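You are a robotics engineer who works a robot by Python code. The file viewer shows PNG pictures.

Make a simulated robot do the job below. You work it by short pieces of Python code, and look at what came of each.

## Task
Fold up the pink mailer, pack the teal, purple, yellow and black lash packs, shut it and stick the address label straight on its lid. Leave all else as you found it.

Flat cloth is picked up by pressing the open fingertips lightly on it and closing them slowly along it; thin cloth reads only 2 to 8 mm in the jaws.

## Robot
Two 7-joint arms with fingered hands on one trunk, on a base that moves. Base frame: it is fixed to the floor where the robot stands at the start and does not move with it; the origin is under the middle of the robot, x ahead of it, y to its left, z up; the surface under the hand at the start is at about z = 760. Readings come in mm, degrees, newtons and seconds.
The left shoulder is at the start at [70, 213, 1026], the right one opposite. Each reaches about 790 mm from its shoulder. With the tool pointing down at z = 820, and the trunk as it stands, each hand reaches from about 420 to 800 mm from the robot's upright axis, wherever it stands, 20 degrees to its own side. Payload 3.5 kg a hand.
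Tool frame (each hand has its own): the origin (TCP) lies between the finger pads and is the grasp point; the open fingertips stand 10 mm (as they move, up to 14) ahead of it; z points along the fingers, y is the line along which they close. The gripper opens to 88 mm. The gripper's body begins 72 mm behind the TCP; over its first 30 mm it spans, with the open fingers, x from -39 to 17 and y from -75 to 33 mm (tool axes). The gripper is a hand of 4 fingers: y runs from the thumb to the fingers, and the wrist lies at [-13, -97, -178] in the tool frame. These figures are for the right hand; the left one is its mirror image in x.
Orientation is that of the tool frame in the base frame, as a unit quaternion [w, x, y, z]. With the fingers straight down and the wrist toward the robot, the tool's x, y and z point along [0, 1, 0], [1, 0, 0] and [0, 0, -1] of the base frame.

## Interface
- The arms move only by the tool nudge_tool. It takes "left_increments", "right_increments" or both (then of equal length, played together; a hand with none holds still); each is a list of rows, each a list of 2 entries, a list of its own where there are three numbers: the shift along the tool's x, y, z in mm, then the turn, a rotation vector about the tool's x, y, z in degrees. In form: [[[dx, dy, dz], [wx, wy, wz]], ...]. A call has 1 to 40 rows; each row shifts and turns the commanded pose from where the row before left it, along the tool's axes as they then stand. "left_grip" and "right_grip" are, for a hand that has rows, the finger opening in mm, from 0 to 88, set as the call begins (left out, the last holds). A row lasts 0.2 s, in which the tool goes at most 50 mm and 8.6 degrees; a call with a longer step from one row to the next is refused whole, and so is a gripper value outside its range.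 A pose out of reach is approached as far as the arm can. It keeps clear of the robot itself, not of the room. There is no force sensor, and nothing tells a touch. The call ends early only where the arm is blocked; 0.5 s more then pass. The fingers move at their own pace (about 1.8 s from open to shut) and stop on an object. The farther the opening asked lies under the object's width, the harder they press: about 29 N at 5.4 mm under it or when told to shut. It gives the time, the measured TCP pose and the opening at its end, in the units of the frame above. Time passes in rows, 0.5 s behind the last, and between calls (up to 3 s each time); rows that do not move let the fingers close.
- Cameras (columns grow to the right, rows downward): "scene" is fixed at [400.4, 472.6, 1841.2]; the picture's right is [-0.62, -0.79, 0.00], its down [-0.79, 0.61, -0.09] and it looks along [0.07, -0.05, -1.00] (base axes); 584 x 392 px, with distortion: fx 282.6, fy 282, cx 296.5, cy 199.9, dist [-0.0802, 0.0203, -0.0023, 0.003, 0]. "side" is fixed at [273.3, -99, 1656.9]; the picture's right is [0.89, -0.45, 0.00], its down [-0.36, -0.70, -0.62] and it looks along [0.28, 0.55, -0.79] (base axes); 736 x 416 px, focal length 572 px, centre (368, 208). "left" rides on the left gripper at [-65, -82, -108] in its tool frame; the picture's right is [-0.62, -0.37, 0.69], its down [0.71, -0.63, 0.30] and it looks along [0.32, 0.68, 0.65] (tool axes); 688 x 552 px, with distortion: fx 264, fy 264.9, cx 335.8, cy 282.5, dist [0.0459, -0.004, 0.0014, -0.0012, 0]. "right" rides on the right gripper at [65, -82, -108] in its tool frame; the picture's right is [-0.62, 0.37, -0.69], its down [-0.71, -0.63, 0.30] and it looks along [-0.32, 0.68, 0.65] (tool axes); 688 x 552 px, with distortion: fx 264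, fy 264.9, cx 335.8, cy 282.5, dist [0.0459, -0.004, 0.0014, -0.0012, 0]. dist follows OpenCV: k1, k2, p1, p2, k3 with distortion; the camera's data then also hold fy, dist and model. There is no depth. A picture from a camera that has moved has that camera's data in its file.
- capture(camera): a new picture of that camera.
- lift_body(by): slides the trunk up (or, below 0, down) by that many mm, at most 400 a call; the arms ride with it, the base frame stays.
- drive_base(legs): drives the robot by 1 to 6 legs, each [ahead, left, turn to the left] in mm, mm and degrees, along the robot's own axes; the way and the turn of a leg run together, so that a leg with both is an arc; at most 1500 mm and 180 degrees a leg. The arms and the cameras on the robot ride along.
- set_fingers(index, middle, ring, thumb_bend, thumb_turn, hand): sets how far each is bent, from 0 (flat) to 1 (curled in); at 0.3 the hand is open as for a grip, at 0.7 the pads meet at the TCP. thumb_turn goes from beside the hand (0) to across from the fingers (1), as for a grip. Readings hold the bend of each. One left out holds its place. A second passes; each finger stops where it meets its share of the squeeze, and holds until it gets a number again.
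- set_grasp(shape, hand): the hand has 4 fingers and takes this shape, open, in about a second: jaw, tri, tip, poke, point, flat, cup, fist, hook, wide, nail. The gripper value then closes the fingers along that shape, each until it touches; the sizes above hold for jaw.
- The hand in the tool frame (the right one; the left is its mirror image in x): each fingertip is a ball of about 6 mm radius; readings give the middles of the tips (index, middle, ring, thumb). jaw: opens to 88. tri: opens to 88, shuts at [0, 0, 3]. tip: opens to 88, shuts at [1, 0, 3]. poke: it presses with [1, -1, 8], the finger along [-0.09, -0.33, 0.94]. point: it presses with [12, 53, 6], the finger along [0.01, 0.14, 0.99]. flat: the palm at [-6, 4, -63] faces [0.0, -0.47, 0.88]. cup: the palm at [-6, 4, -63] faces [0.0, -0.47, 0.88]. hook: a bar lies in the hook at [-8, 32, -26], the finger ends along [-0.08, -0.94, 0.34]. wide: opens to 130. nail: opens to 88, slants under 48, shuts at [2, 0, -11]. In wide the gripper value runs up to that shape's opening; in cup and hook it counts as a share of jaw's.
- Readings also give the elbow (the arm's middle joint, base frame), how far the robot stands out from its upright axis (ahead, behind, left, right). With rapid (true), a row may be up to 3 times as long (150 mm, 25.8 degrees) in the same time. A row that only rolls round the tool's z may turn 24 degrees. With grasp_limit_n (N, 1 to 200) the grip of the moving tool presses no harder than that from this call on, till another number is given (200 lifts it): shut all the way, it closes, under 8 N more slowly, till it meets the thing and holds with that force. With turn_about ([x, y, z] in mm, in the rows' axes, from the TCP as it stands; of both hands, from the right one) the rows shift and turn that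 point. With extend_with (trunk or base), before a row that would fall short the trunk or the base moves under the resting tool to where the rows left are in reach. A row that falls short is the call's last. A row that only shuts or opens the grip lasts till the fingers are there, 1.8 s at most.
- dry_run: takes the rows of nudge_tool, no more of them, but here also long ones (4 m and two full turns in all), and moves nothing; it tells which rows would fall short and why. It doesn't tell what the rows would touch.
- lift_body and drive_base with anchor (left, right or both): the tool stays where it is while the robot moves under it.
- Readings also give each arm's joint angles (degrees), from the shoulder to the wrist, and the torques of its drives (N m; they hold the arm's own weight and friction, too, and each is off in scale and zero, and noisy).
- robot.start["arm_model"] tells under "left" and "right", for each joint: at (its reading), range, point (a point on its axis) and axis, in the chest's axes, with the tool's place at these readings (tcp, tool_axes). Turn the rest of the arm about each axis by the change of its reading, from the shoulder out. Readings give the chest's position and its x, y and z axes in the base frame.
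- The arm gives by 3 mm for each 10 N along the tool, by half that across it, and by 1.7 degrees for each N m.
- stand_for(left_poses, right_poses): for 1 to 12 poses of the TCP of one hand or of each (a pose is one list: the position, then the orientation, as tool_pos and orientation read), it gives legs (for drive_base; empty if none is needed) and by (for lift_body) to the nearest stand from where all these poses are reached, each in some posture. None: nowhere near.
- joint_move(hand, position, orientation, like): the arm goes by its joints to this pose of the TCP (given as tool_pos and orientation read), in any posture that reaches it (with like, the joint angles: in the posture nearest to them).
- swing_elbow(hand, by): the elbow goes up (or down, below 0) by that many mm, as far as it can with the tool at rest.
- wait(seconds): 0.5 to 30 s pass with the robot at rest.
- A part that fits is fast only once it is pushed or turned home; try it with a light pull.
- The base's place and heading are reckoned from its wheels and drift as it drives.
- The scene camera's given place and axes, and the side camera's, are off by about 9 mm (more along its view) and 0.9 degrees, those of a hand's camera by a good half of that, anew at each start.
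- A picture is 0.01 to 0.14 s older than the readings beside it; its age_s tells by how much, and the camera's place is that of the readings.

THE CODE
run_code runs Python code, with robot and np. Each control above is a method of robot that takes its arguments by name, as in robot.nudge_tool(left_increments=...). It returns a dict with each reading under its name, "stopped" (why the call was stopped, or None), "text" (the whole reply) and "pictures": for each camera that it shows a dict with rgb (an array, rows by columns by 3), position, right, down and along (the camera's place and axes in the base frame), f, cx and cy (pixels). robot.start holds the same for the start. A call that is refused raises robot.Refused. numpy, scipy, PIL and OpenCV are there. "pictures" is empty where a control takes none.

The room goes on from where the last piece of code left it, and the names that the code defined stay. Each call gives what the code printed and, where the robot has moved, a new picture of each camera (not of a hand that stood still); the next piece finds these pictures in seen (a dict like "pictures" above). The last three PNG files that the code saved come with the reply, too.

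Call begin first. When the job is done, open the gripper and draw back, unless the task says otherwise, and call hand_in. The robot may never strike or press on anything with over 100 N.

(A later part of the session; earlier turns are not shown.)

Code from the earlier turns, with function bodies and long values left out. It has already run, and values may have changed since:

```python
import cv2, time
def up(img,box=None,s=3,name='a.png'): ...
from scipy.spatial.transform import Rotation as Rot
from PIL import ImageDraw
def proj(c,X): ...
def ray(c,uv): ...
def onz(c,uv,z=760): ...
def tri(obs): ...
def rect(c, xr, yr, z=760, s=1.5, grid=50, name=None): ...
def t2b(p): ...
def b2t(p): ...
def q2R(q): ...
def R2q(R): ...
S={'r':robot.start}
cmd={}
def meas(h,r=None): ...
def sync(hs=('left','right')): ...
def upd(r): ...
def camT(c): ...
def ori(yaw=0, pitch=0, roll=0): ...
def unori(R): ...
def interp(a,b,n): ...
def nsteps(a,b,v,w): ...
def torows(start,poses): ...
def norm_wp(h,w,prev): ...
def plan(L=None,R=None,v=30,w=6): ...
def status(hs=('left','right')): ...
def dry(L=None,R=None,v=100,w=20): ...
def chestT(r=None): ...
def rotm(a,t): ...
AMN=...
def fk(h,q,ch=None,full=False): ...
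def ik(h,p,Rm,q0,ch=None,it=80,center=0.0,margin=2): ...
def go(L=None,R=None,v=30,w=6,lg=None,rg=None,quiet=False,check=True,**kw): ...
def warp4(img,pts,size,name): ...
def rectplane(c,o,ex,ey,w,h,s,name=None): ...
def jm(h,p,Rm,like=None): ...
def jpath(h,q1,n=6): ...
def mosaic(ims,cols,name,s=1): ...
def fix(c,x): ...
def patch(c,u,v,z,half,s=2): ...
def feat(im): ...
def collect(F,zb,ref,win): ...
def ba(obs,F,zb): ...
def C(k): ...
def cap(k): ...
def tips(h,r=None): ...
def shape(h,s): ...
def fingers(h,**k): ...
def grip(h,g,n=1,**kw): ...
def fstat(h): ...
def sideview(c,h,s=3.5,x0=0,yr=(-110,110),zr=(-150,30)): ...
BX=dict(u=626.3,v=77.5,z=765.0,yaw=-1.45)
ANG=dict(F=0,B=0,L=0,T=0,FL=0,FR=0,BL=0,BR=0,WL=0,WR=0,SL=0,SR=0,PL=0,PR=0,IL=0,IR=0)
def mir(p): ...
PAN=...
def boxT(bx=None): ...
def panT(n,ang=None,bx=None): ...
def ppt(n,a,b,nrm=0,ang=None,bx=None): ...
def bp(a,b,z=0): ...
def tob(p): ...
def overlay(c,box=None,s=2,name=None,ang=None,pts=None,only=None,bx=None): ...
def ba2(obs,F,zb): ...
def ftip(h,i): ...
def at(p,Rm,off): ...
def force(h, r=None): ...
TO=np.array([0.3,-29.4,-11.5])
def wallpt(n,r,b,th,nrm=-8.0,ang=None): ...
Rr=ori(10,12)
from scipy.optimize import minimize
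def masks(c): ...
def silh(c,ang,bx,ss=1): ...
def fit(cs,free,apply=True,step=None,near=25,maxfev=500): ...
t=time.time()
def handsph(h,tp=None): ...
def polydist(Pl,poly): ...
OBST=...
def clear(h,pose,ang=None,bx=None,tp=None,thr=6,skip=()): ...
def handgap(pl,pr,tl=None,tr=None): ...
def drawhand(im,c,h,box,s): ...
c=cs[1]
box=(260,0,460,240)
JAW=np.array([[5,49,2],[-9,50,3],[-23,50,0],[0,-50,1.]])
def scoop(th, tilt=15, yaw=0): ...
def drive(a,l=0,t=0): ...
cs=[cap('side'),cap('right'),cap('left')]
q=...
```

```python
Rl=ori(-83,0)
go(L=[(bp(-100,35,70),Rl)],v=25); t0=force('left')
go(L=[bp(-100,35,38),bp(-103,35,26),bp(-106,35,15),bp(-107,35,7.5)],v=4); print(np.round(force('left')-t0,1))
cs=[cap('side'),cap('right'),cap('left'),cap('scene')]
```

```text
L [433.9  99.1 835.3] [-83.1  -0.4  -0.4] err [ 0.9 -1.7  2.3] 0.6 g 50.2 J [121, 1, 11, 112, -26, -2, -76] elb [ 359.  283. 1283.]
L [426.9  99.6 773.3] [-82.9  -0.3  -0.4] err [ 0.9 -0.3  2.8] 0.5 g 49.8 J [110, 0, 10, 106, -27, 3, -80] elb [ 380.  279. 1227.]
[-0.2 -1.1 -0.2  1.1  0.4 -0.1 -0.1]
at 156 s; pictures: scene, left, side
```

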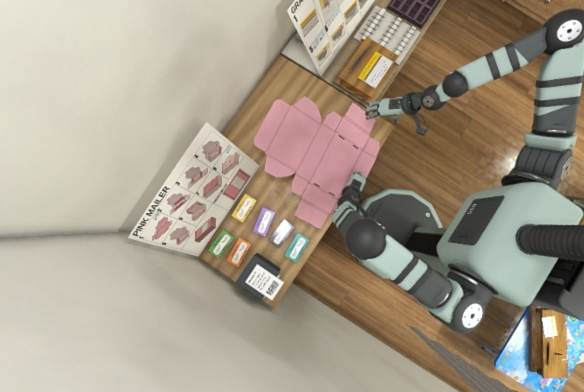

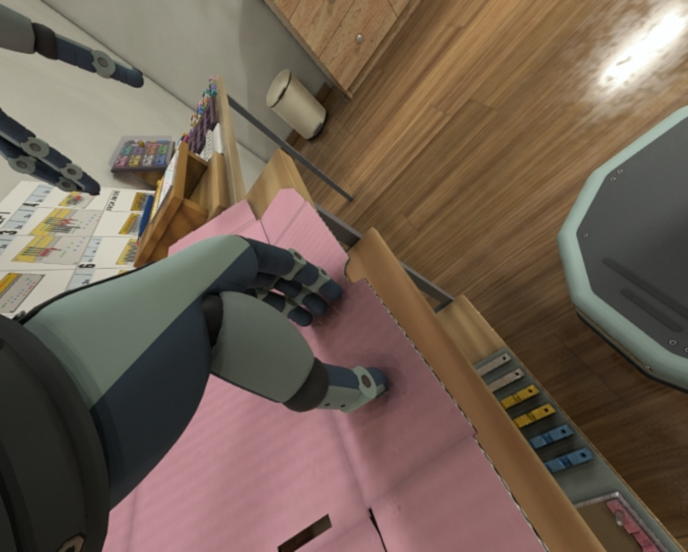

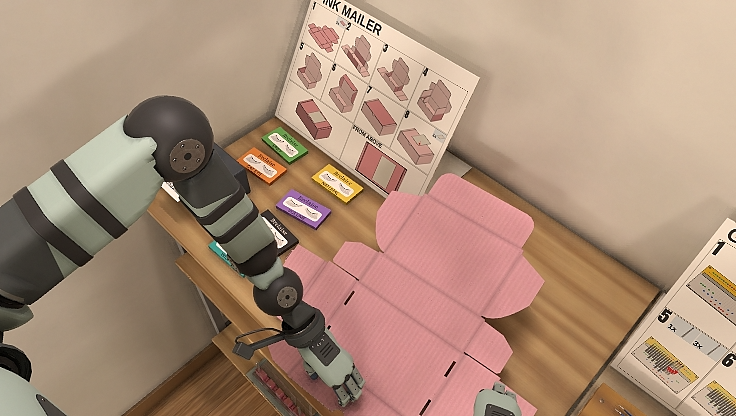

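```python
FLAT=dict(BX)
BX.update(pitch=-20,z=763+22,u=BX['u']-4); ANG.update(F=20,B=-4,L=-2)
fit(cs,['u','v','z','yaw','pitch','B','F'])
overlay(cs[0],(240,130,620,416),3,'a.png'); overlay(cs[1],None,1.3,'b.png')
for a,b in((205,-112),(186,-152),(233,-152)): print(np.round(ppt('WR',a,b)))
Rs=scoop(50,12,-10)
tgt=at(ppt('WR',205,-112,-22),Rs,JAW[0]); bdir=boxT()[0][:,1]
path=[(tgt[0]-bdir*75+[-40,0,110],Rs),(tgt[0]-bdir*75,Rs),tgt]
out=plan(R=path,v=25,w=8)['right']
for p in out: print(np.round(p[0]),clear('right',p,thr=12))
```

```text
fit {'u': 530.2, 'v': 77.7, 'z': 786.9, 'yaw': 6.9, 'pitch': -21.3, 'B': 4.0, 'F': 22.9}
[731. -11. 868.]
[718. -53. 860.]
[761. -47. 879.]
[ 507. -117.  909.] {}
[ 520. -113.  915.] {}
[ 534. -110.  922.] {}
[ 547. -107.  928.] {}
[ 561. -104.  934.] {}
[ 574. -101.  941.] {}
[587. -97. 947.] {}
[601. -94. 953.] {}
[614. -91. 960.] {}
[628. -88. 966.] {}
[641. -85. 972.] {}
[654. -81. 979.] {}
[668. -78. 985.] {}
[676. -78. 963.] {}
[684. -78. 941.] {}
[692. -78. 919.] {}
[700. -78. 897.] {}
[708. -78. 875.] {}
[705. -53. 875.] {}
[702. -29. 875.] {'index/WR': 9}
[699.  -4. 875.] {'index/WR': 0, 'middle/WR': 5}
at 156 s; pictures: a.png, b.png
```

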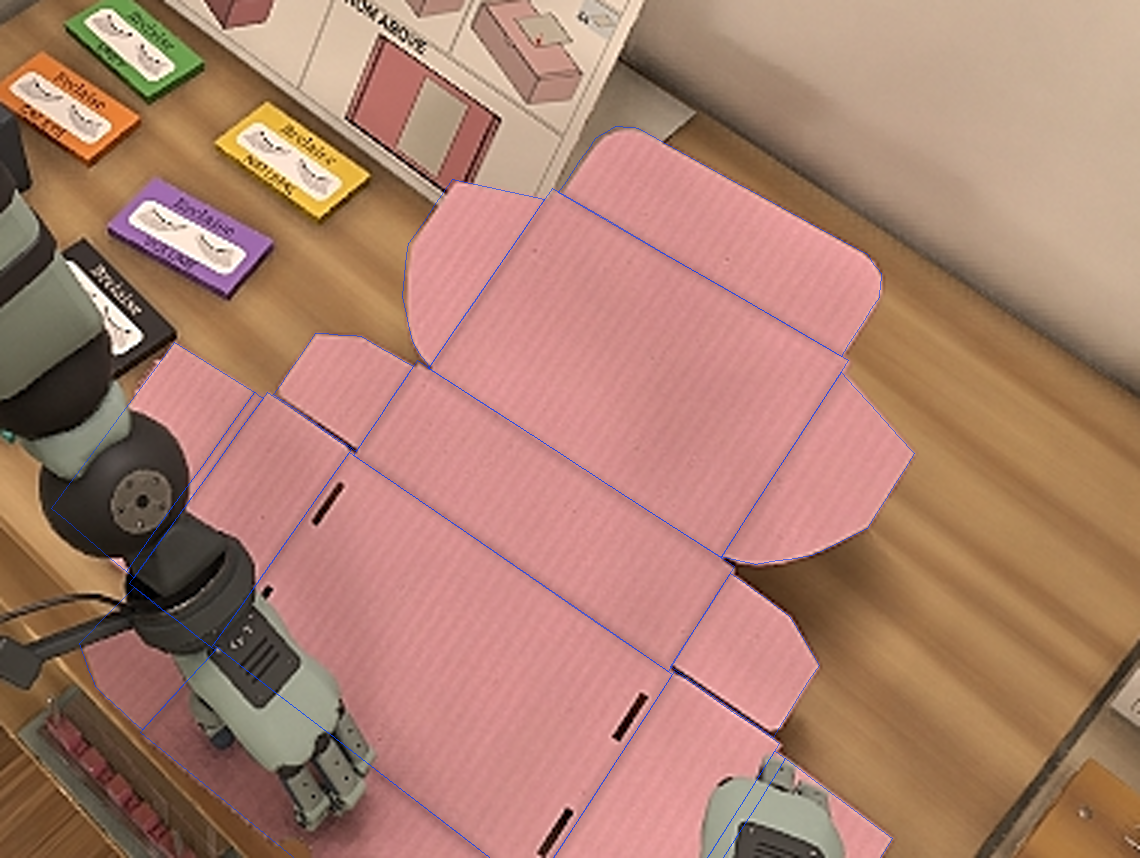

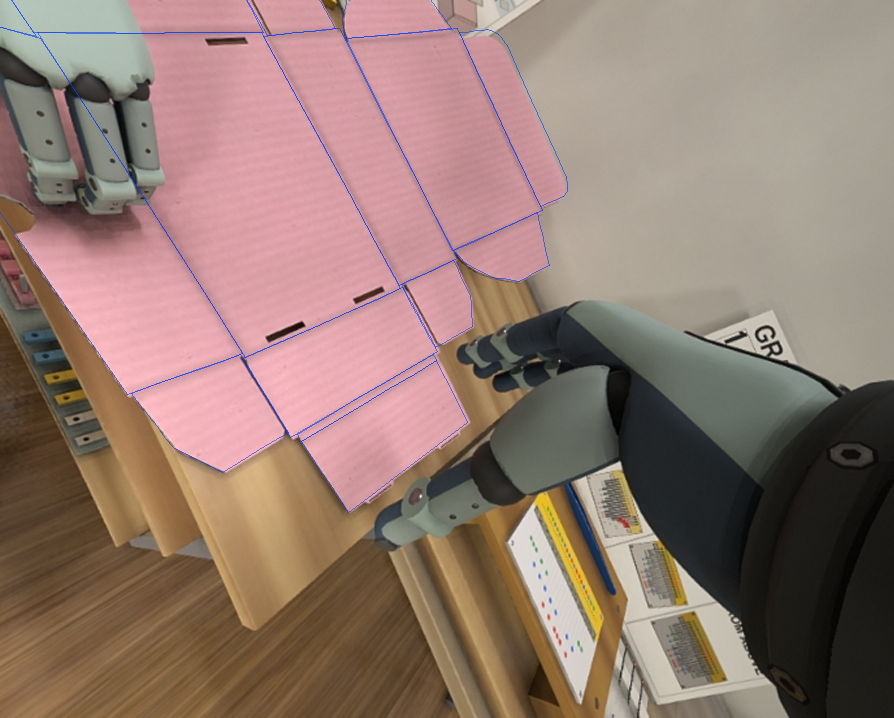

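```python
tgt=at(ppt('WR',200,-110,-32),Rs,JAW[0])
go(R=[(tgt[0]-bdir*75+[-40,0,110],Rs),(tgt[0]-bdir*75,Rs)],v=25)
go(R=[tgt],v=12)
overlay(cap('right'),None,1.3,'a.png')
```

```text
R [709.9 -75.9 863.4] [-13.1 -38.7  74.9] err [ 3.   0.4 -0.6] 0.6 g 87.1 J [80, 30, 60, 46, -4, -33, 25] elb [ 353. -266. 1093.]
R [699.8  -3.2 862.6] [-13.1 -38.7  74.9] err [ 1.9 -1.3 -1.4] 0.6 g 87.1 J [82, 27, 60, 56, -2, -22, 27] elb [ 363. -252. 1100.]
at 162 s; pictures: scene, right, side, a.png
```

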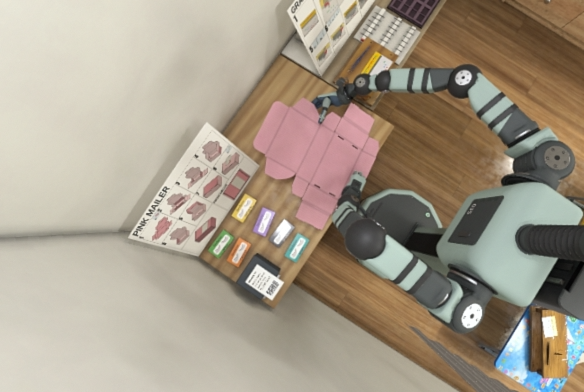

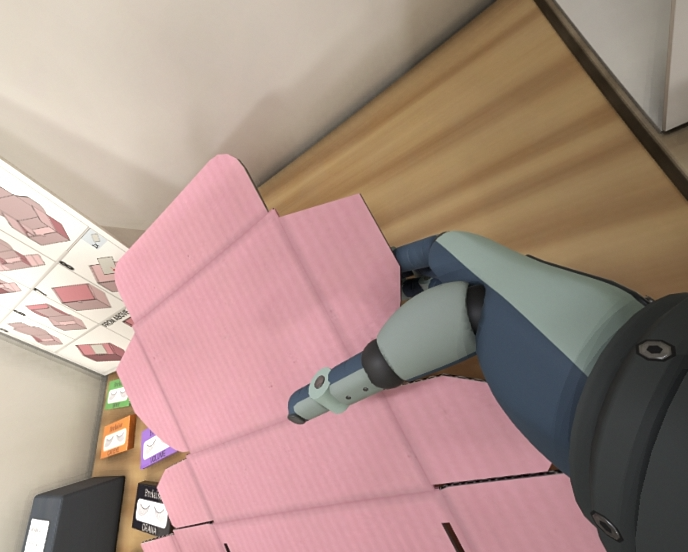

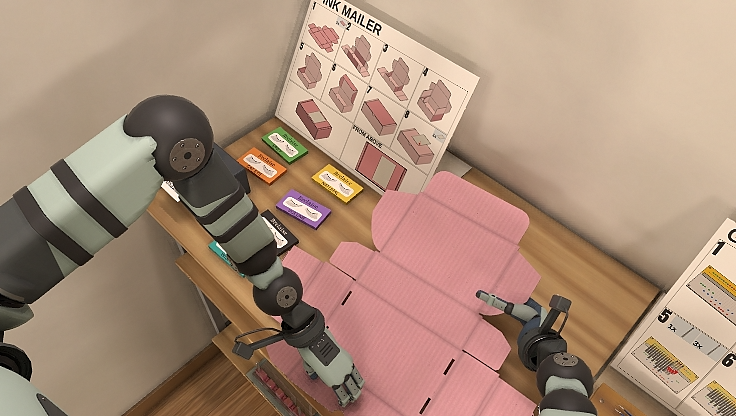

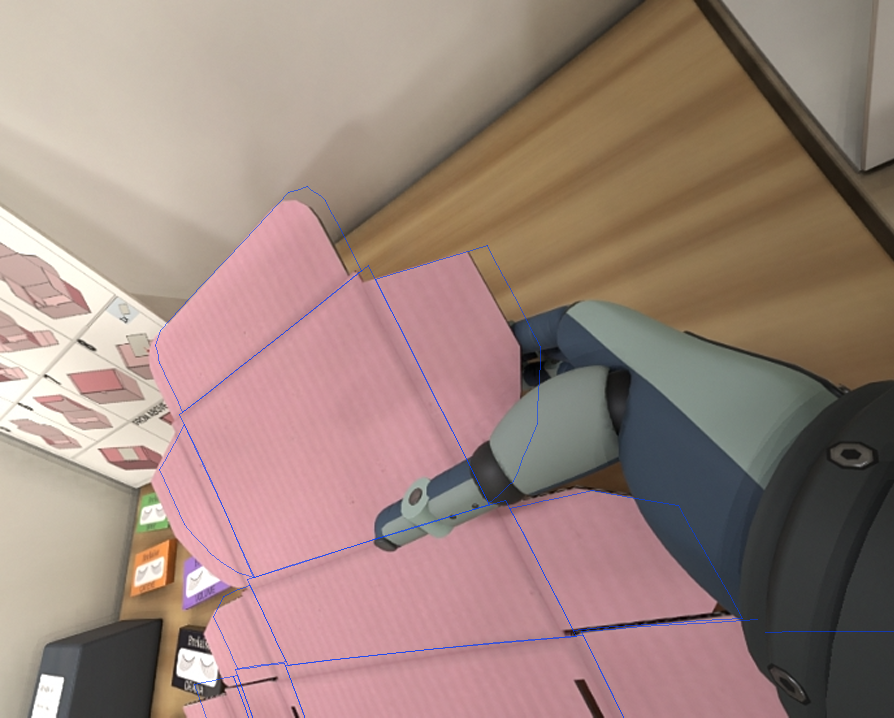

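```python
go(R=[cmd['right'][0]+[0,0,6]],quiet=True)
BX.clear(); BX.update(FLAT); ANG.update(F=32,B=20,L=8)
go(L=[bp(-106,35,15),bp(-103,35,28),bp(-100,35,70)],v=6,lg=70,quiet=True)
Rl=ori(-70,0)
go(L=[(bp(-5,25,75),Rl)],v=20); t0=force('left'); print(handgap(cmd['left'],cmd['right']))
go(L=[bp(-5,25,40),bp(-3,25,4.5)],v=6); print(np.round(force('left')-t0,1)); fstat('left')
cs=[cap('side'),cap('right'),cap('left'),cap('scene')]
fit(cs,['u','v','yaw','B','L','F','WR'])
overlay(cs[0],(240,130,620,416),3,'a.png'); overlay(cs[1],None,1.3,'b.png')
```

```text
L [529.3 102.7 838.4] [-70.   -0.5  -0.3] err [0.9 0.5 0.4] 0.6 g 69.9 J [117, 1, 12, 94, -22, -7, -61] elb [ 370.  286. 1261.]
(96, 'ring', 'thumbtip')
L [532.3 100.9 773.2] [-69.9   0.3  -0.1] err [ 1.9 -1.5  5.7] 0.4 g 69.3 J [105, 1, 11, 86, -24, -4, -64] elb [ 389.  281. 1204.]
[-3.3 -1.  -0.8  1.5  0.7 -0.6  0. ]
left jaw 69.3 [0.38, 0.38, 0.38, 0.38, 0.98] [[-4.7, 41.1, 3.0], [8.9, 41.0, 2.5], [23.2, 41.1, -0.5], [-0.9, -42.3, 2.5]]
fit {'u': 531.8, 'v': 85.9, 'yaw': 8.4, 'B': 22.6, 'L': 7.7, 'F': 22.7, 'WR': 15.5}
at 171 s; pictures: scene, right, left, side, a.png, b.png
```

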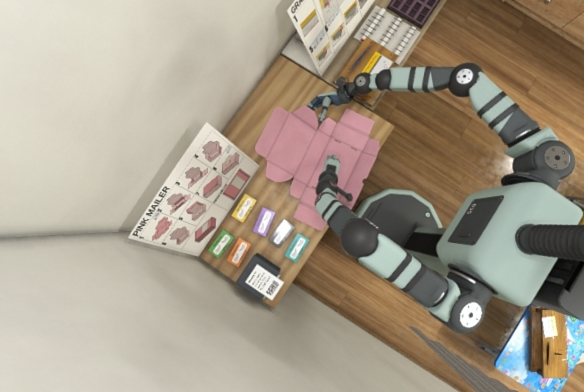

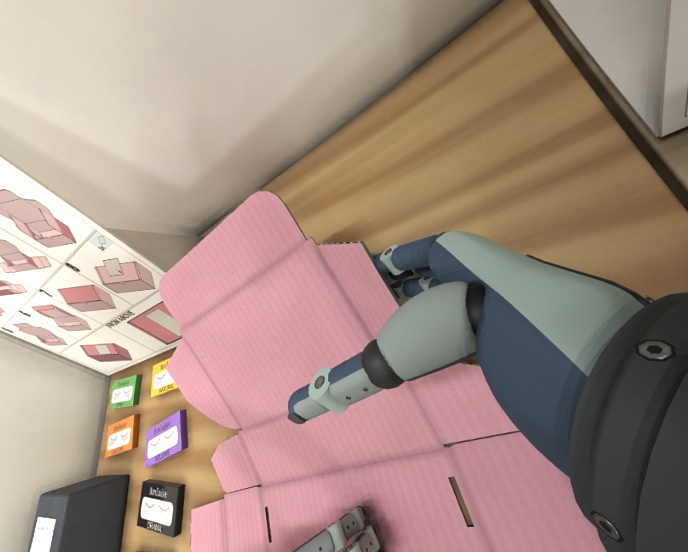

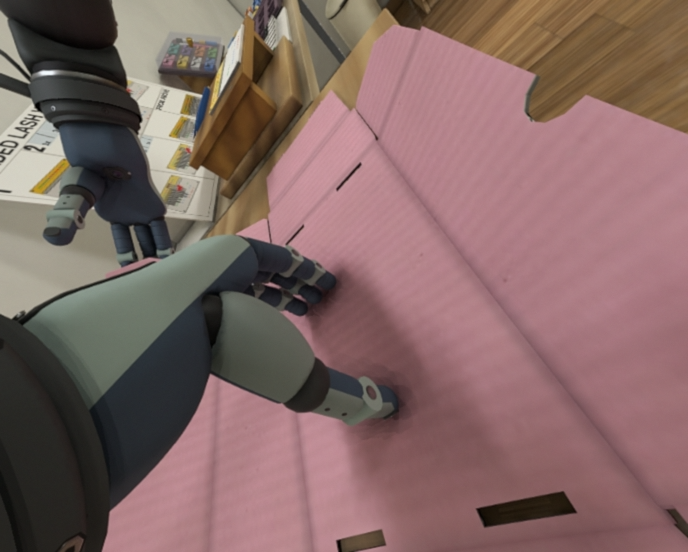

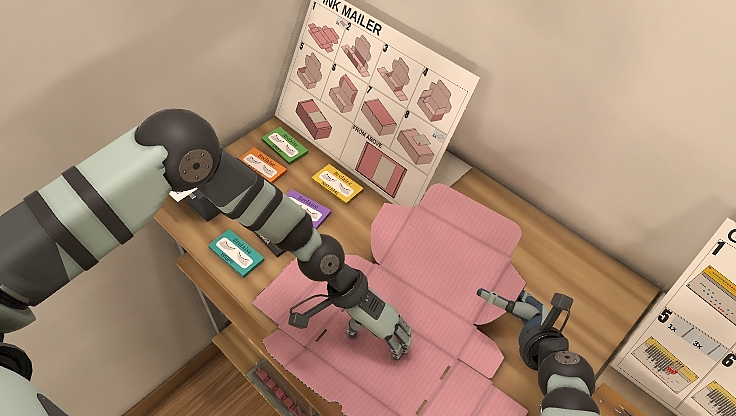

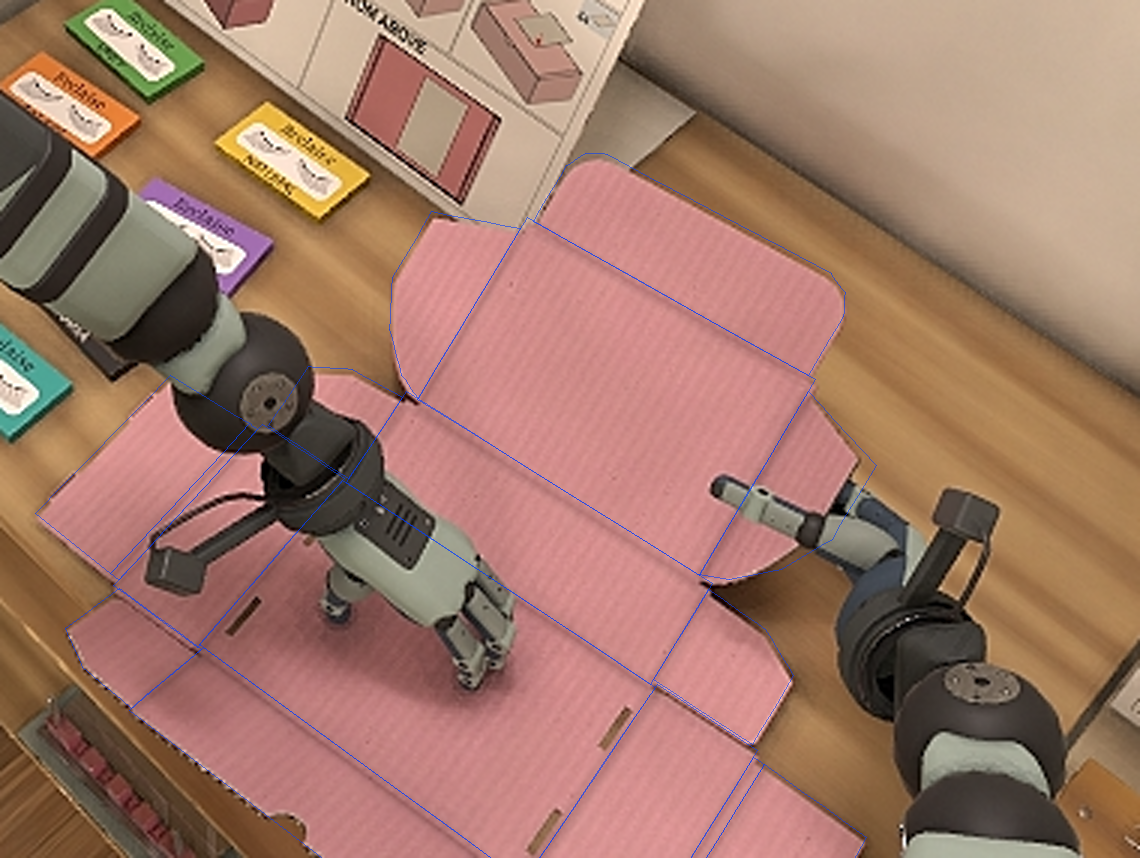

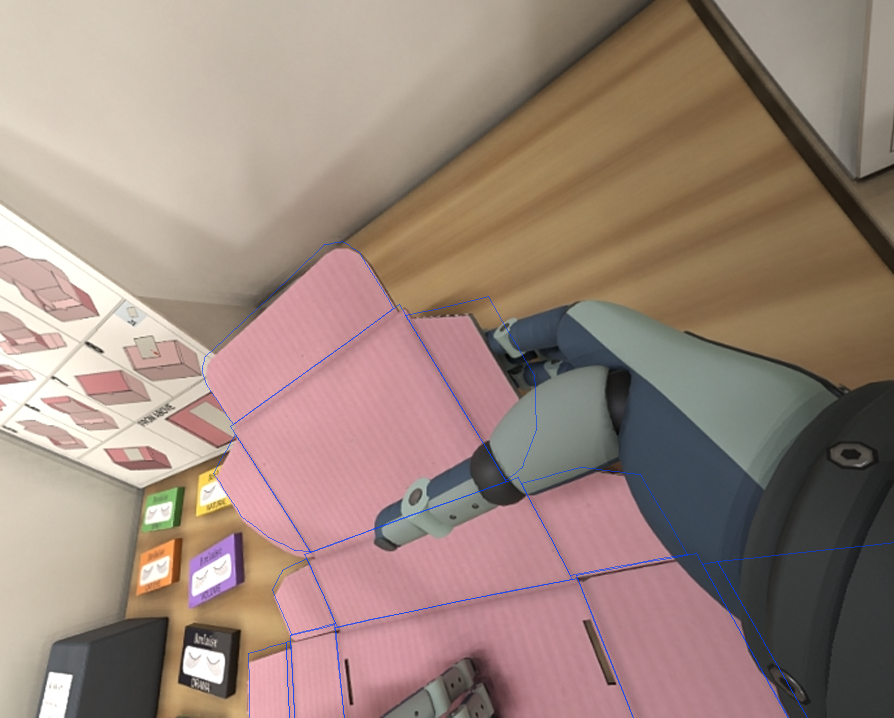

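```python
Rm,t=panT('L'); print(np.round((tips('right')-t)@Rm,1))
JAW50=np.array([[5,31,3.5],[-9,31,3.5],[-23,31,0.5],[0,-31,2.8]])
def lidpose(thB,el,thh=None,a=212,b=-90,tilt=6,nrm=-8):
    an=dict(B=thB,L=el); thh=thB+el if thh is None else thh
    return at(ppt('L',a,b,nrm,an),scoop(thh,tilt*np.clip((thh-20)/70,0,1)*2,0),JAW50[0] if thh>=thB+el else JAW50[2]+[28*0,0,0] ),an
q=np.array(S['r']['right_joint angles'])
for thB,el,thh in((16,7,None),(30,14,None),(50,15,None),(65,15,None),(80,15,None),(100,15,105),(125,17,115)):
    pose,an=lidpose(thB,el,thh,a=212 if thh is None else 190); an['WR']=8
    q,e,ea,elb=ik('right',*pose,q,center=0.1); print(thB,np.round(pose[0]),np.round(q),round(e,1),round(ea,1),clear('right',pose,an,tp=JAW50),'| L',clear('left',cmd['left'],an,skip=('floor','table')),handgap(cmd['left'],pose,None,JAW50))
```

```text
[[ 215.3 -125.     9.4]
 [ 202.3 -124.5    5.3]
 [ 188.6 -128.8    1.6]
 [ 179.9  -97.6   99.9]]
16 [733.  21. 832.] [ 74.  11.  61.  22.   0. -60.  48.] 60.9 2.7 {'indextip/L': 0, 'index/L': 4, 'middletip/L': 0, 'middle/L': 4, 'ringtip/L': 0, 'ring/L': 5, 'palm/WR': 5, 'indextip/WR': 4, 'index/WR': 4, 'middletip/WR': 3, 'middle/WR': 4, 'ringtip/WR': 2, 'ring/WR': 5} | L {} (144, 'ring', 'ringtip')
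30 [704.  18. 865.] [ 71.   6.  67.   8.  -0. -60.  27.] 5.0 0.2 {'indextip/L': 0, 'index/L': 3, 'middletip/L': 0, 'middle/L': 3, 'ringtip/L': 0, 'ring/L': 5, 'palm/WR': 3, 'indextip/WR': 4, 'index/WR': 3, 'middletip/WR': 3, 'middle/WR': 3, 'ringtip/WR': 1, 'ring/WR': 5} | L {} (125, 'palm', 'thumbtip')
50 [663.  12. 892.] [-64. -19. -12.   4. -82.  -6. 170.] 1044.4 144.6 {'indextip/L': 0, 'index/L': 3, 'middletip/L': 0, 'middle/L': 3, 'ringtip/L': 0, 'palm/WR': 3, 'indextip/WR': 4, 'index/WR': 3, 'middletip/WR': 2, 'middle/WR': 3, 'ringtip/WR': 0, 'ring/WR': 5} | L {} (102, 'palm', 'thumbtip')
65 [628.   6. 902.] [ -64.  145.  145.  102.   82. -113.  170.] 574.3 56.0 {'indextip/L': 0, 'index/L': 3, 'middletip/L': 0, 'middle/L': 4, 'ringtip/L': 0, 'palm/WR': 4, 'indextip/WR': 4, 'index/WR': 3, 'middletip/WR': 2, 'middle/WR': 4, 'ringtip/WR': 0, 'ring/WR': 6} | L {} (91, 'palm', 'thumbtip')
80 [593.  -1. 902.] [ -64.  145.  145.   98.   82. -113.  170.] 539.8 54.7 {'indextip/L': 0, 'index/L': 4, 'middletip/L': 0, 'middle/L': 4, 'ringtip/L': 0, 'palm/WR': 5, 'indextip/WR': 4, 'index/WR': 4, 'middletip/WR': 2, 'middle/WR': 4, 'ringtip/WR': 0} | L {} (82, 'palm', 'thumbtip')
100 [545.  -1. 898.] [ -64.  145.  145.  105.   82. -113.  170.] 506.5 53.0 {'indextip/L': 5, 'middletip/L': 2, 'ringtip/L': 0, 'ring/L': 6, 'palm/WR': 3, 'ringtip/WR': 4, 'ring/WR': 6, 'thenar/WR': 5} | L {'wrist/L': -31, 'palm/L': -1, 'wrist/T': -27, 'wrist/WL': -31} (76, 'palm', 'ringtip')
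125 [494.  -9. 867.] [ 55.  49.  72.  86. -40. -32. -47.] 0.0 0.0 {'middletip/L': 6, 'ringtip/L': 0, 'ring/L': 6, 'ringtip/WR': 4, 'ring/WR': 6, 'thenar/WR': -2} | L {'middle/B': 2, 'ring/B': -7, 'cam/L': -5, 'palm/L': -12, 'index/L': -7, 'middle/L': -7, 'ring/L': -3, 'thenar/L': -15, 'cam/T': -4, 'cam/WL': 0} (63, 'palm', 'ringtip')
at 171 s; pictures: none, as the robot has not moved
```

```python
def ik(h,p,Rm,q0,ch=None,it=80,center=0.0,margin=2):
    m=AMN[h]; q=np.array(q0,float); lo=m['rg'][:,0]+margin; hi=m['rg'][:,1]-margin; lo[3]=12; mid=(lo+hi)/2; half=(hi-lo)/2
    for k in range(it):
        pp,RR,pts,axs=fk(h,q,ch,True)
        e=np.r_[(p-pp)/200,Rot.from_matrix(Rm@RR.T).as_rotvec()]
        J=np.vstack([np.cross(axs,pp-pts).T/200,axs.T])
        Ji=J.T@np.linalg.inv(J@J.T+3e-3*np.eye(6))
        dq=Ji@e
        if center and k<it-20:
            x=(q-mid)/half; dq+=(np.eye(7)-Ji@J)@(-center*x**3)
        elif np.linalg.norm(e)<1e-4: break
        dq=dq*min(1,0.15/max(np.abs(dq).max(),1e-9))
        q=np.clip(q+np.degrees(dq),lo,hi)
    pp,RR,pts,axs=fk(h,q,ch,True)
    return q,np.linalg.norm(pp-p),np.degrees(Rot.from_matrix(Rm@RR.T).magnitude()),pts[3]
def lidpose(thB,el,thh,a=205,b=-90,tilt=8,yaw=0):
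    an=dict(B=thB,L=el,WR=12); Rs=scoop(thh,tilt,yaw); Rm,t=panT('L',an)
    pose=at(ppt('L',a,b,-8,an),Rs,JAW50[0]); d=((pose[0]+JAW50[:3]@Rs.T-t)@Rm)[:,2].max()+8
    return (pose[0]-Rm[:,2]*d,Rs),an
q=np.array(S['r']['right_joint angles'])
seq=[(21,8,48,205,-122,10,-8),(21,9,48,205,-90,8,-5),(30,14,52,208,-90,8,-3),(45,15,62,210,-90,8,0)]
for x in seq:
    pose,an=lidpose(*x); q,e,ea,elb=ik('right',*pose,q); print(x[0],np.round(pose[0]),np.round(q),round(e,1),clear('right',pose,an,tp=JAW50,thr=0))
go(R=[lidpose(*seq[0])[0]]*1,rg=50,v=3)
go(R=[lidpose(*x)[0] for x in seq[1:]],v=6,w=3)
ANG.update(B=45,L=15,WR=15)
cs=[cap('side'),cap('right'),cap('left'),cap('scene')]
fit(cs,['u','v','yaw','B','L','WR'])
overlay(cs[0],(240,130,620,416),3,'a.png'); overlay(cs[1],None,1.3,'b.png')
```

```text
21 [716.  -7. 833.] [ 71.  13.  63.  21.  -4. -44.  27.] 0.0 {}
21 [711.  23. 834.] [ 68.   6.  68.  12.  -0. -50.  22.] 9.6 {}
30 [699.  20. 859.] [ 75.  18.  66.  36.  -3. -39.  21.] 0.0 {}
45 [672.  14. 884.] [ 77.  28.  65.  53. -10. -33.  13.] 0.0 {}
R [718.9  -5.1 830.8] [ -8.7 -41.4  76.9] err [ 2.6  1.9 -1.9] 0.5 g 49.3 J [68, 6, 68, 7, 0, -51, 23] elb [ 366. -148. 1030.]
18 rows; right hand would fall short: row 3, 6 (row 3: the arm is stretched; short by 5.0 mm and 1.0 degrees; another posture of the arm reaches the last pose; with extend_with the robot looks for a place from which the rows are in reach)
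right fingertips at the last pose, as now bent (base frame): [[664.0, 231.0, 873.0], [660.0, 227.0, 861.0], [657.0, 220.0, 848.0], [612.0, 208.0, 898.0]]
Traceback (most recent call last):
  File "code36", line 26, in <module>
    go(R=[lidpose(*x)[0] for x in seq[1:]],v=6,w=3)
    ~~^^^^^^^^^^^^^^^^^^^^^^^^^^^^^^^^^^^^^^^^^^^^^
  File "code6", line 8, in go
    print(len(idx),'rows;',d['text'][:600]); raise RuntimeError('dry run short')
                                             ^^^^^^^^^^^^^^^^^^^^^^^^^^^^^^^^^^^
RuntimeError: dry run short
at 174 s; pictures: scene, right, side
```

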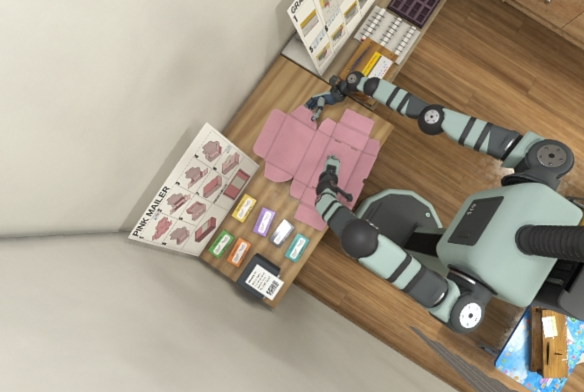

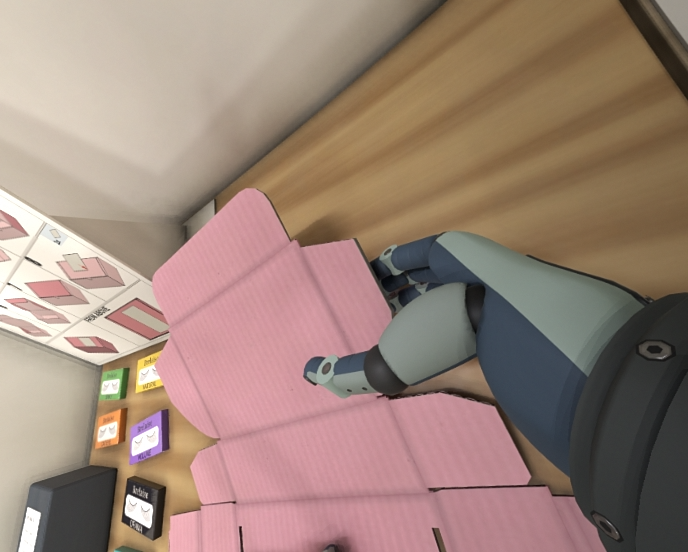

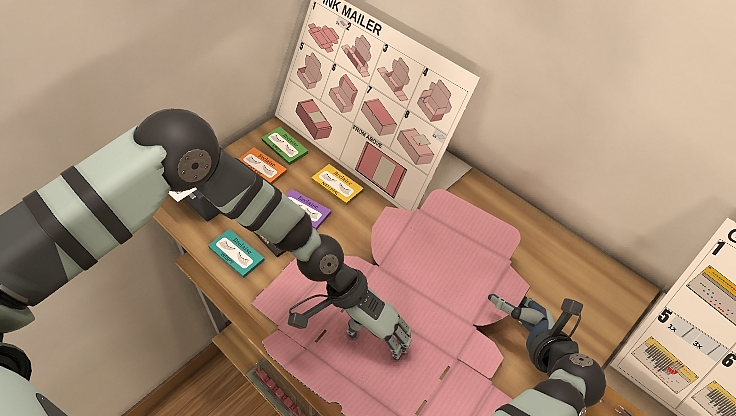

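```python
seq=[(23,9,52,197,-90,10,-9),(32,14,56,205,-90,8,-5),(45,15,62,210,-90,8,0)]
go(R=[lidpose(*x)[0] for x in seq],v=6,w=3)
ANG.update(B=45,L=15,WR=15)
cs=[cap('side'),cap('right'),cap('left'),cap('scene')]
fit(cs,['u','v','yaw','B','L','WR'])
overlay(cs[0],(240,130,620,416),3,'a.png'); overlay(cs[1],None,1.3,'b.png')
```

```text
R [675.   11.4 882.5] [  3.7 -27.6  81.1] err [ 2.7 -2.2 -1.6] 0.5 g 49.3 J [77, 28, 66, 53, -9, -33, 12] elb [ 359. -258. 1079.]
fit {'u': 531.6, 'v': 84.5, 'yaw': 8.5, 'B': 44.0, 'L': 15.1, 'WR': 17.8}
at 178 s; pictures: scene, right, side, a.png, b.png
```

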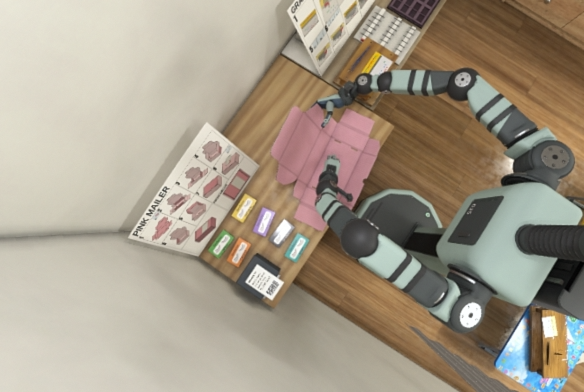

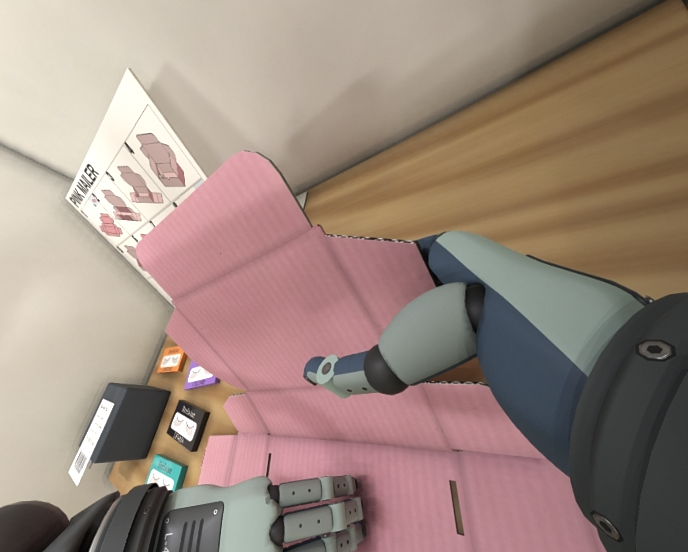

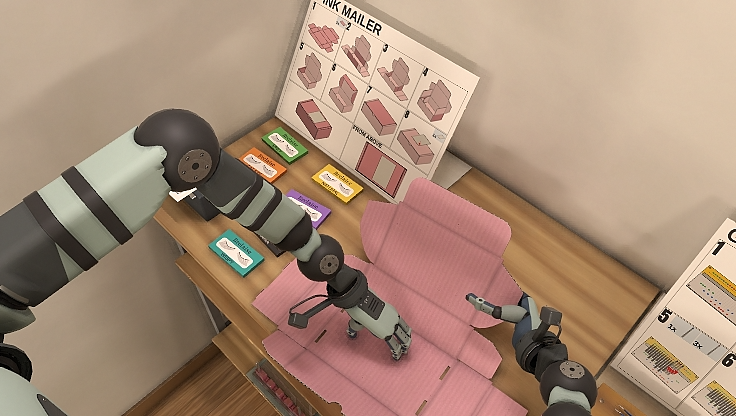

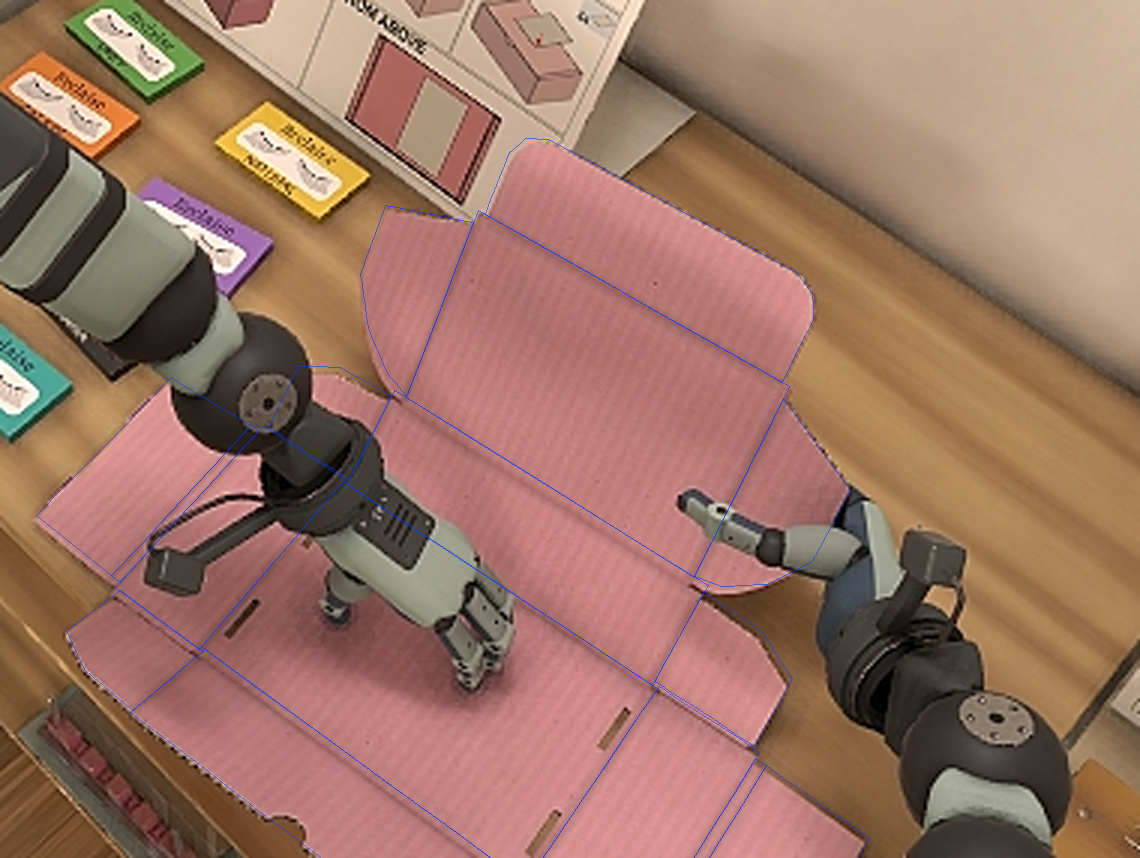

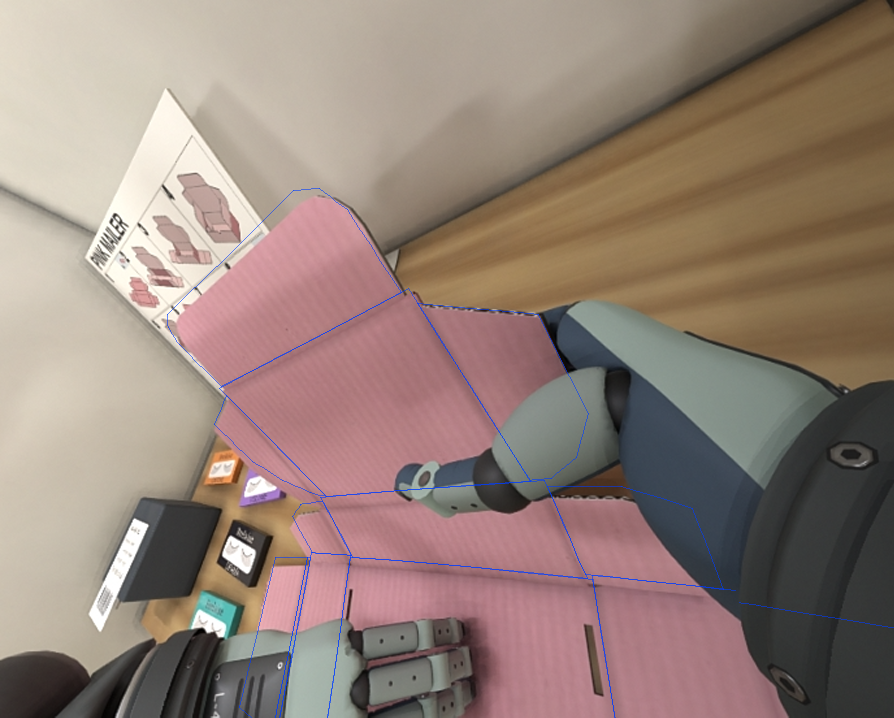

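```python
seq=[(55,16,72,210,-90,8,0),(68,16,84,210,-90,8,0),(80,17,95,210,-90,8,0)]
for x in seq:
    pose,an=lidpose(*x); print(x[0],clear('right',pose,an,tp=JAW50,thr=0),clear('left',cmd['left'],an,skip=('floor','table')))
go(R=[lidpose(*x)[0] for x in seq],v=6,w=3)
ANG.update(B=80,L=17,WR=15)
cs=[cap('side'),cap('right'),cap('left'),cap('scene')]
fit(cs,['B','L','WR'])
i1=overlay(cs[0],(240,130,620,416),2.4)
go(R=[lidpose(*x)[0] for x in [(68,8,80,210,-90,8,0),(55,2,65,210,-90,8,0),(42,0,58,210,-90,8,0)]],v=8,w=3)
ANG.update(B=50,L=3,WR=10)
cs=[cap('side'),cap('right'),cap('left'),cap('scene')]
fit(cs,['u','v','yaw','B','L','WR'])
mosaic([i1,overlay(cs[0],(240,130,620,416),2.4)],2,'a.png'); overlay(cs[1],None,1.3,'b.png')
```

```text
55 {} {}
68 {} {}
80 {} {}
R [593.3  -4.4 898. ] [ 8.6  5.  82.1] err [ 2.4 -2.1 -1.7] 0.6 g 49.3 J [70, 41, 63, 74, -37, -25, -15] elb [ 317. -317. 1061.]
fit {'B': 86.8, 'L': 3.8, 'WR': 15.2}
R [696.   14.2 863.7] [  3.2 -31.6  81.1] err [ 3.1 -1.6 -2.5] 0.7 g 49.7 J [73, 19, 67, 35, -8, -42, 16] elb [ 367. -211. 1061.]
fit {'u': 530.5, 'v': 83.5, 'yaw': 8.0, 'B': 45.2, 'L': 2.6, 'WR': 16.8}
at 185 s; pictures: scene, right, side, a.png, b.png
```

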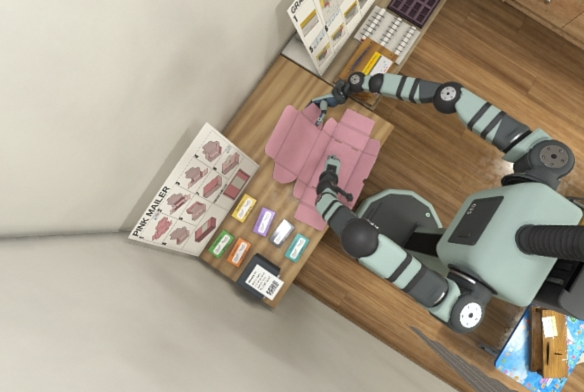

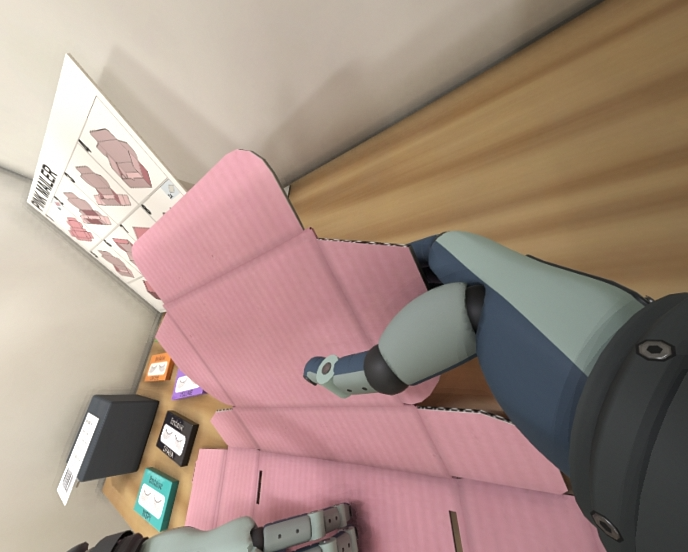

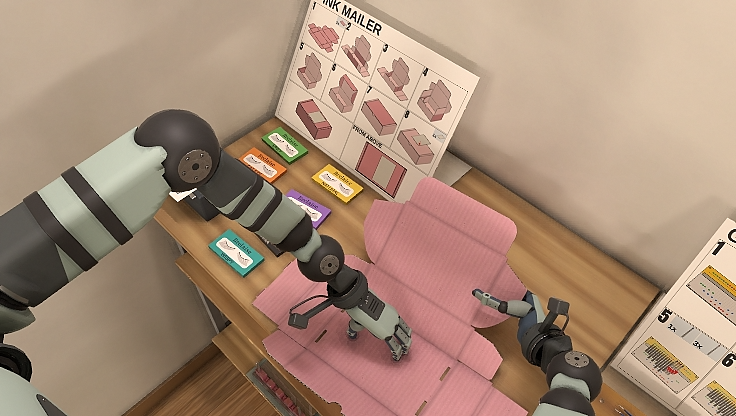

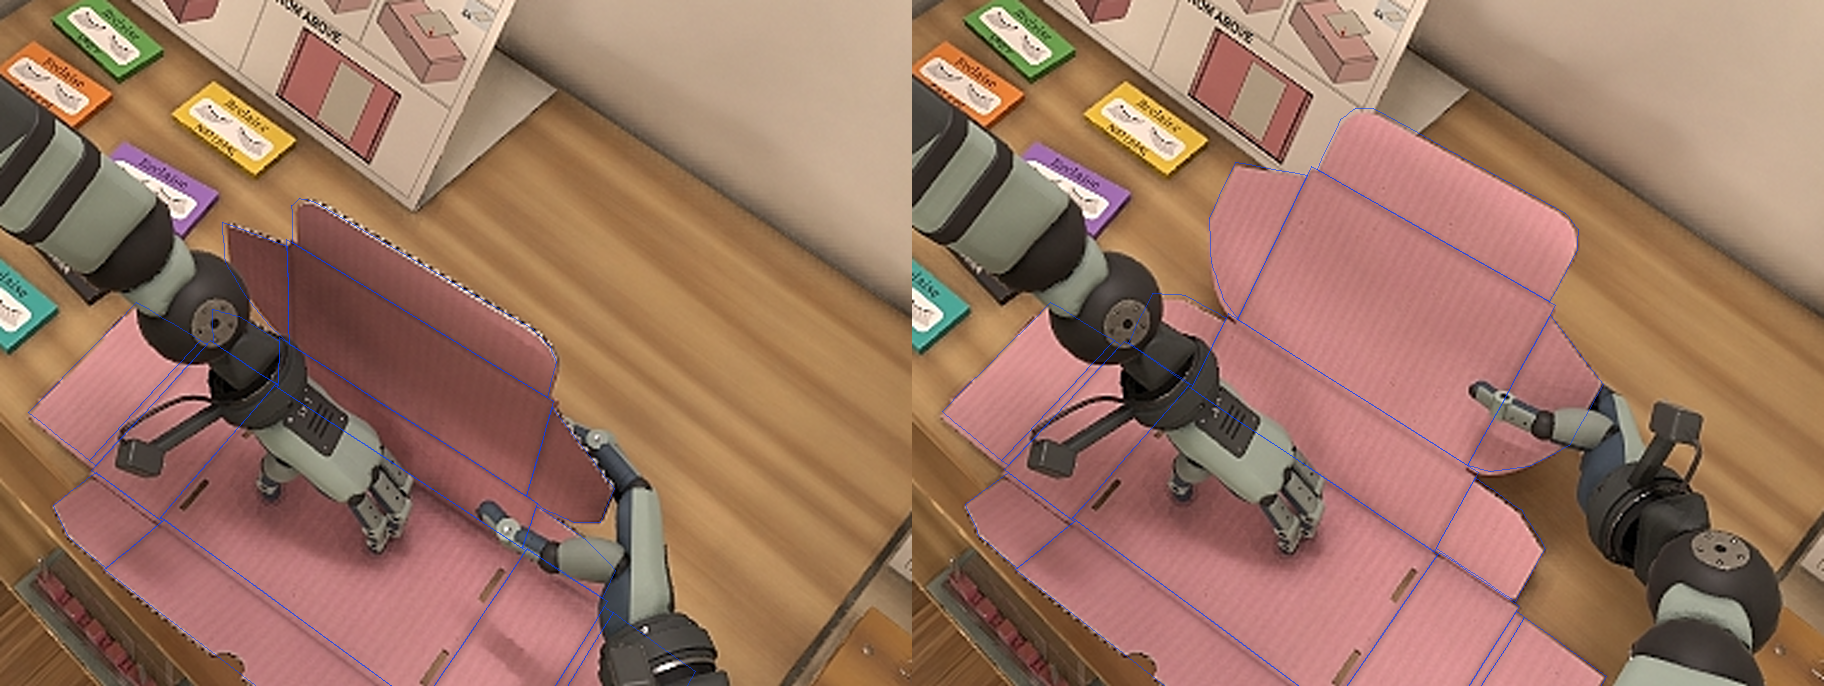

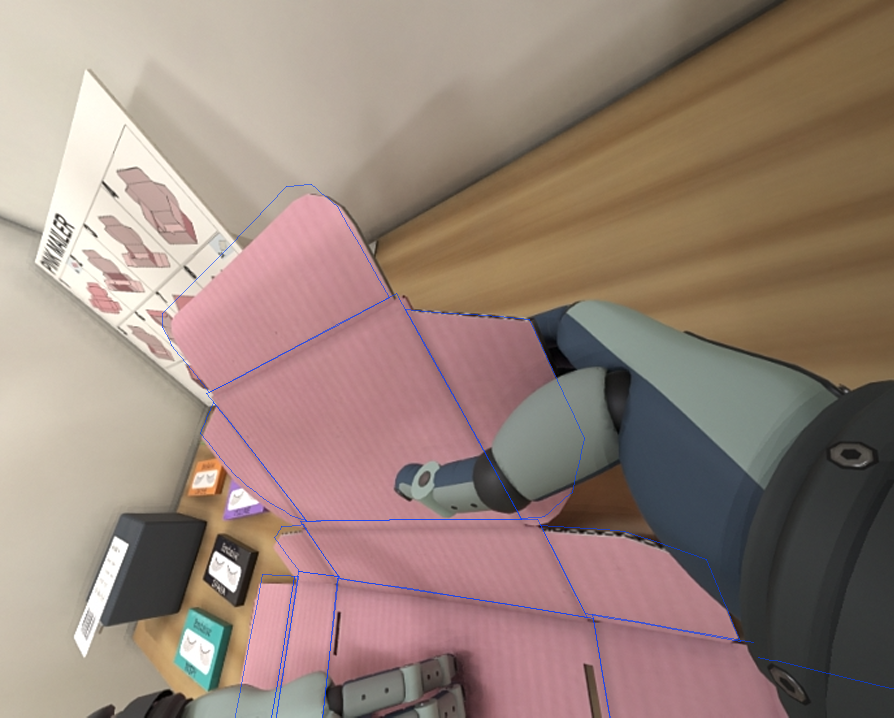

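```python
Rl=ori(-17,0); HL=(bp(0,210,5),Rl)
seq=[(60,8,68,210,-90,8,0),(85,10,92,210,-90,8,0),(100,12,105,205,-90,8,0),(115,12,118,200,-90,8,0),(130,12,128,195,-90,8,0)]
q=np.array(S['r']['right_joint angles'])
for x in seq:
    pose,an=lidpose(*x); q,e,ea,elb=ik('right',*pose,q); print(x[0],np.round(pose[0]),np.round(q),round(e),clear('right',pose,an,tp=JAW50,thr=0),clear('left',HL,an,tp=JAW*[-1,1,1],skip=('IL','PL','table'),thr=12))
go(L=[cmd['left'][0]+[0,0,35]],v=12,lg=88,quiet=True)
go(L=[(bp(0,210,45),Rl),bp(0,210,18)],v=20); t0=force('left')
go(L=[bp(0,210,3.5)],v=4); print(np.round(force('left')-t0,1)); fstat('left')
cs=[cap('side'),cap('right'),cap('left')]
fit(cs,['u','v','yaw','B','L'])
dry(R=[lidpose(*x)[0] for x in seq]);
```

```text
60 [647.   6. 897.] [ 79.  34.  63.  66. -15. -26.   8.] 0 {} {'indextip/SL': 6, 'index/SL': 11}
85 [586.  -4. 902.] [ 73.  42.  60.  78. -35. -23. -13.] 0 {} {'indextip/SL': 6, 'index/SL': 11}
100 [552. -10. 888.] [ 66.  43.  60.  77. -47. -27. -24.] 0 {} {'index/BL': 10, 'indextip/SL': 6, 'index/SL': 11}
115 [525. -14. 866.] [ 57.  39.  63.  68. -60. -35. -31.] 0 {} {'index/BL': 6, 'indextip/SL': 6, 'index/SL': 11}
130 [505. -18. 841.] [ 46.  33.  71.  54. -70. -45. -31.] 0 {'wrist/table': -6} {'index/BL': 7, 'indextip/SL': 6, 'index/SL': 11}
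L [503.2 291.5 783.6] [-17.   -0.1   0.1] err [ 1.8 -0.   2.6] 0.1 g 85.7 J [115, 21, 2, 113, -12, 29, -41] elb [ 359.  386. 1246.]
L [503.6 291.3 771.8] [-16.7   0.6   0.4] err [ 2.1 -0.2  5.3] 0.7 g 84.9 J [112, 21, 3, 112, -14, 30, -42] elb [ 358.  389. 1234.]
[-4.3  0.5 -0.4  0.4  0.3 -0.7 -0.1]
left jaw 84.9 [0.31, 0.31, 0.3, 0.3, 0.97] [[-5.2, 48.9, 1.5], [10.2, 48.5, 3.6], [23.2, 50.4, 0.4], [-0.2, -50.1, 0.9]]
fit {'u': 527.2, 'v': 83.9, 'yaw': 8.3, 'B': 45.1, 'L': 1.0}
every row is in reach
right fingertips at the last pose, as now bent (base frame): [[502.0, 151.0, 861.0], [511.0, 153.0, 851.0], [522.0, 153.0, 841.0], [464.0, 124.0, 820.0]]
at 190 s; pictures: scene, left, side
```

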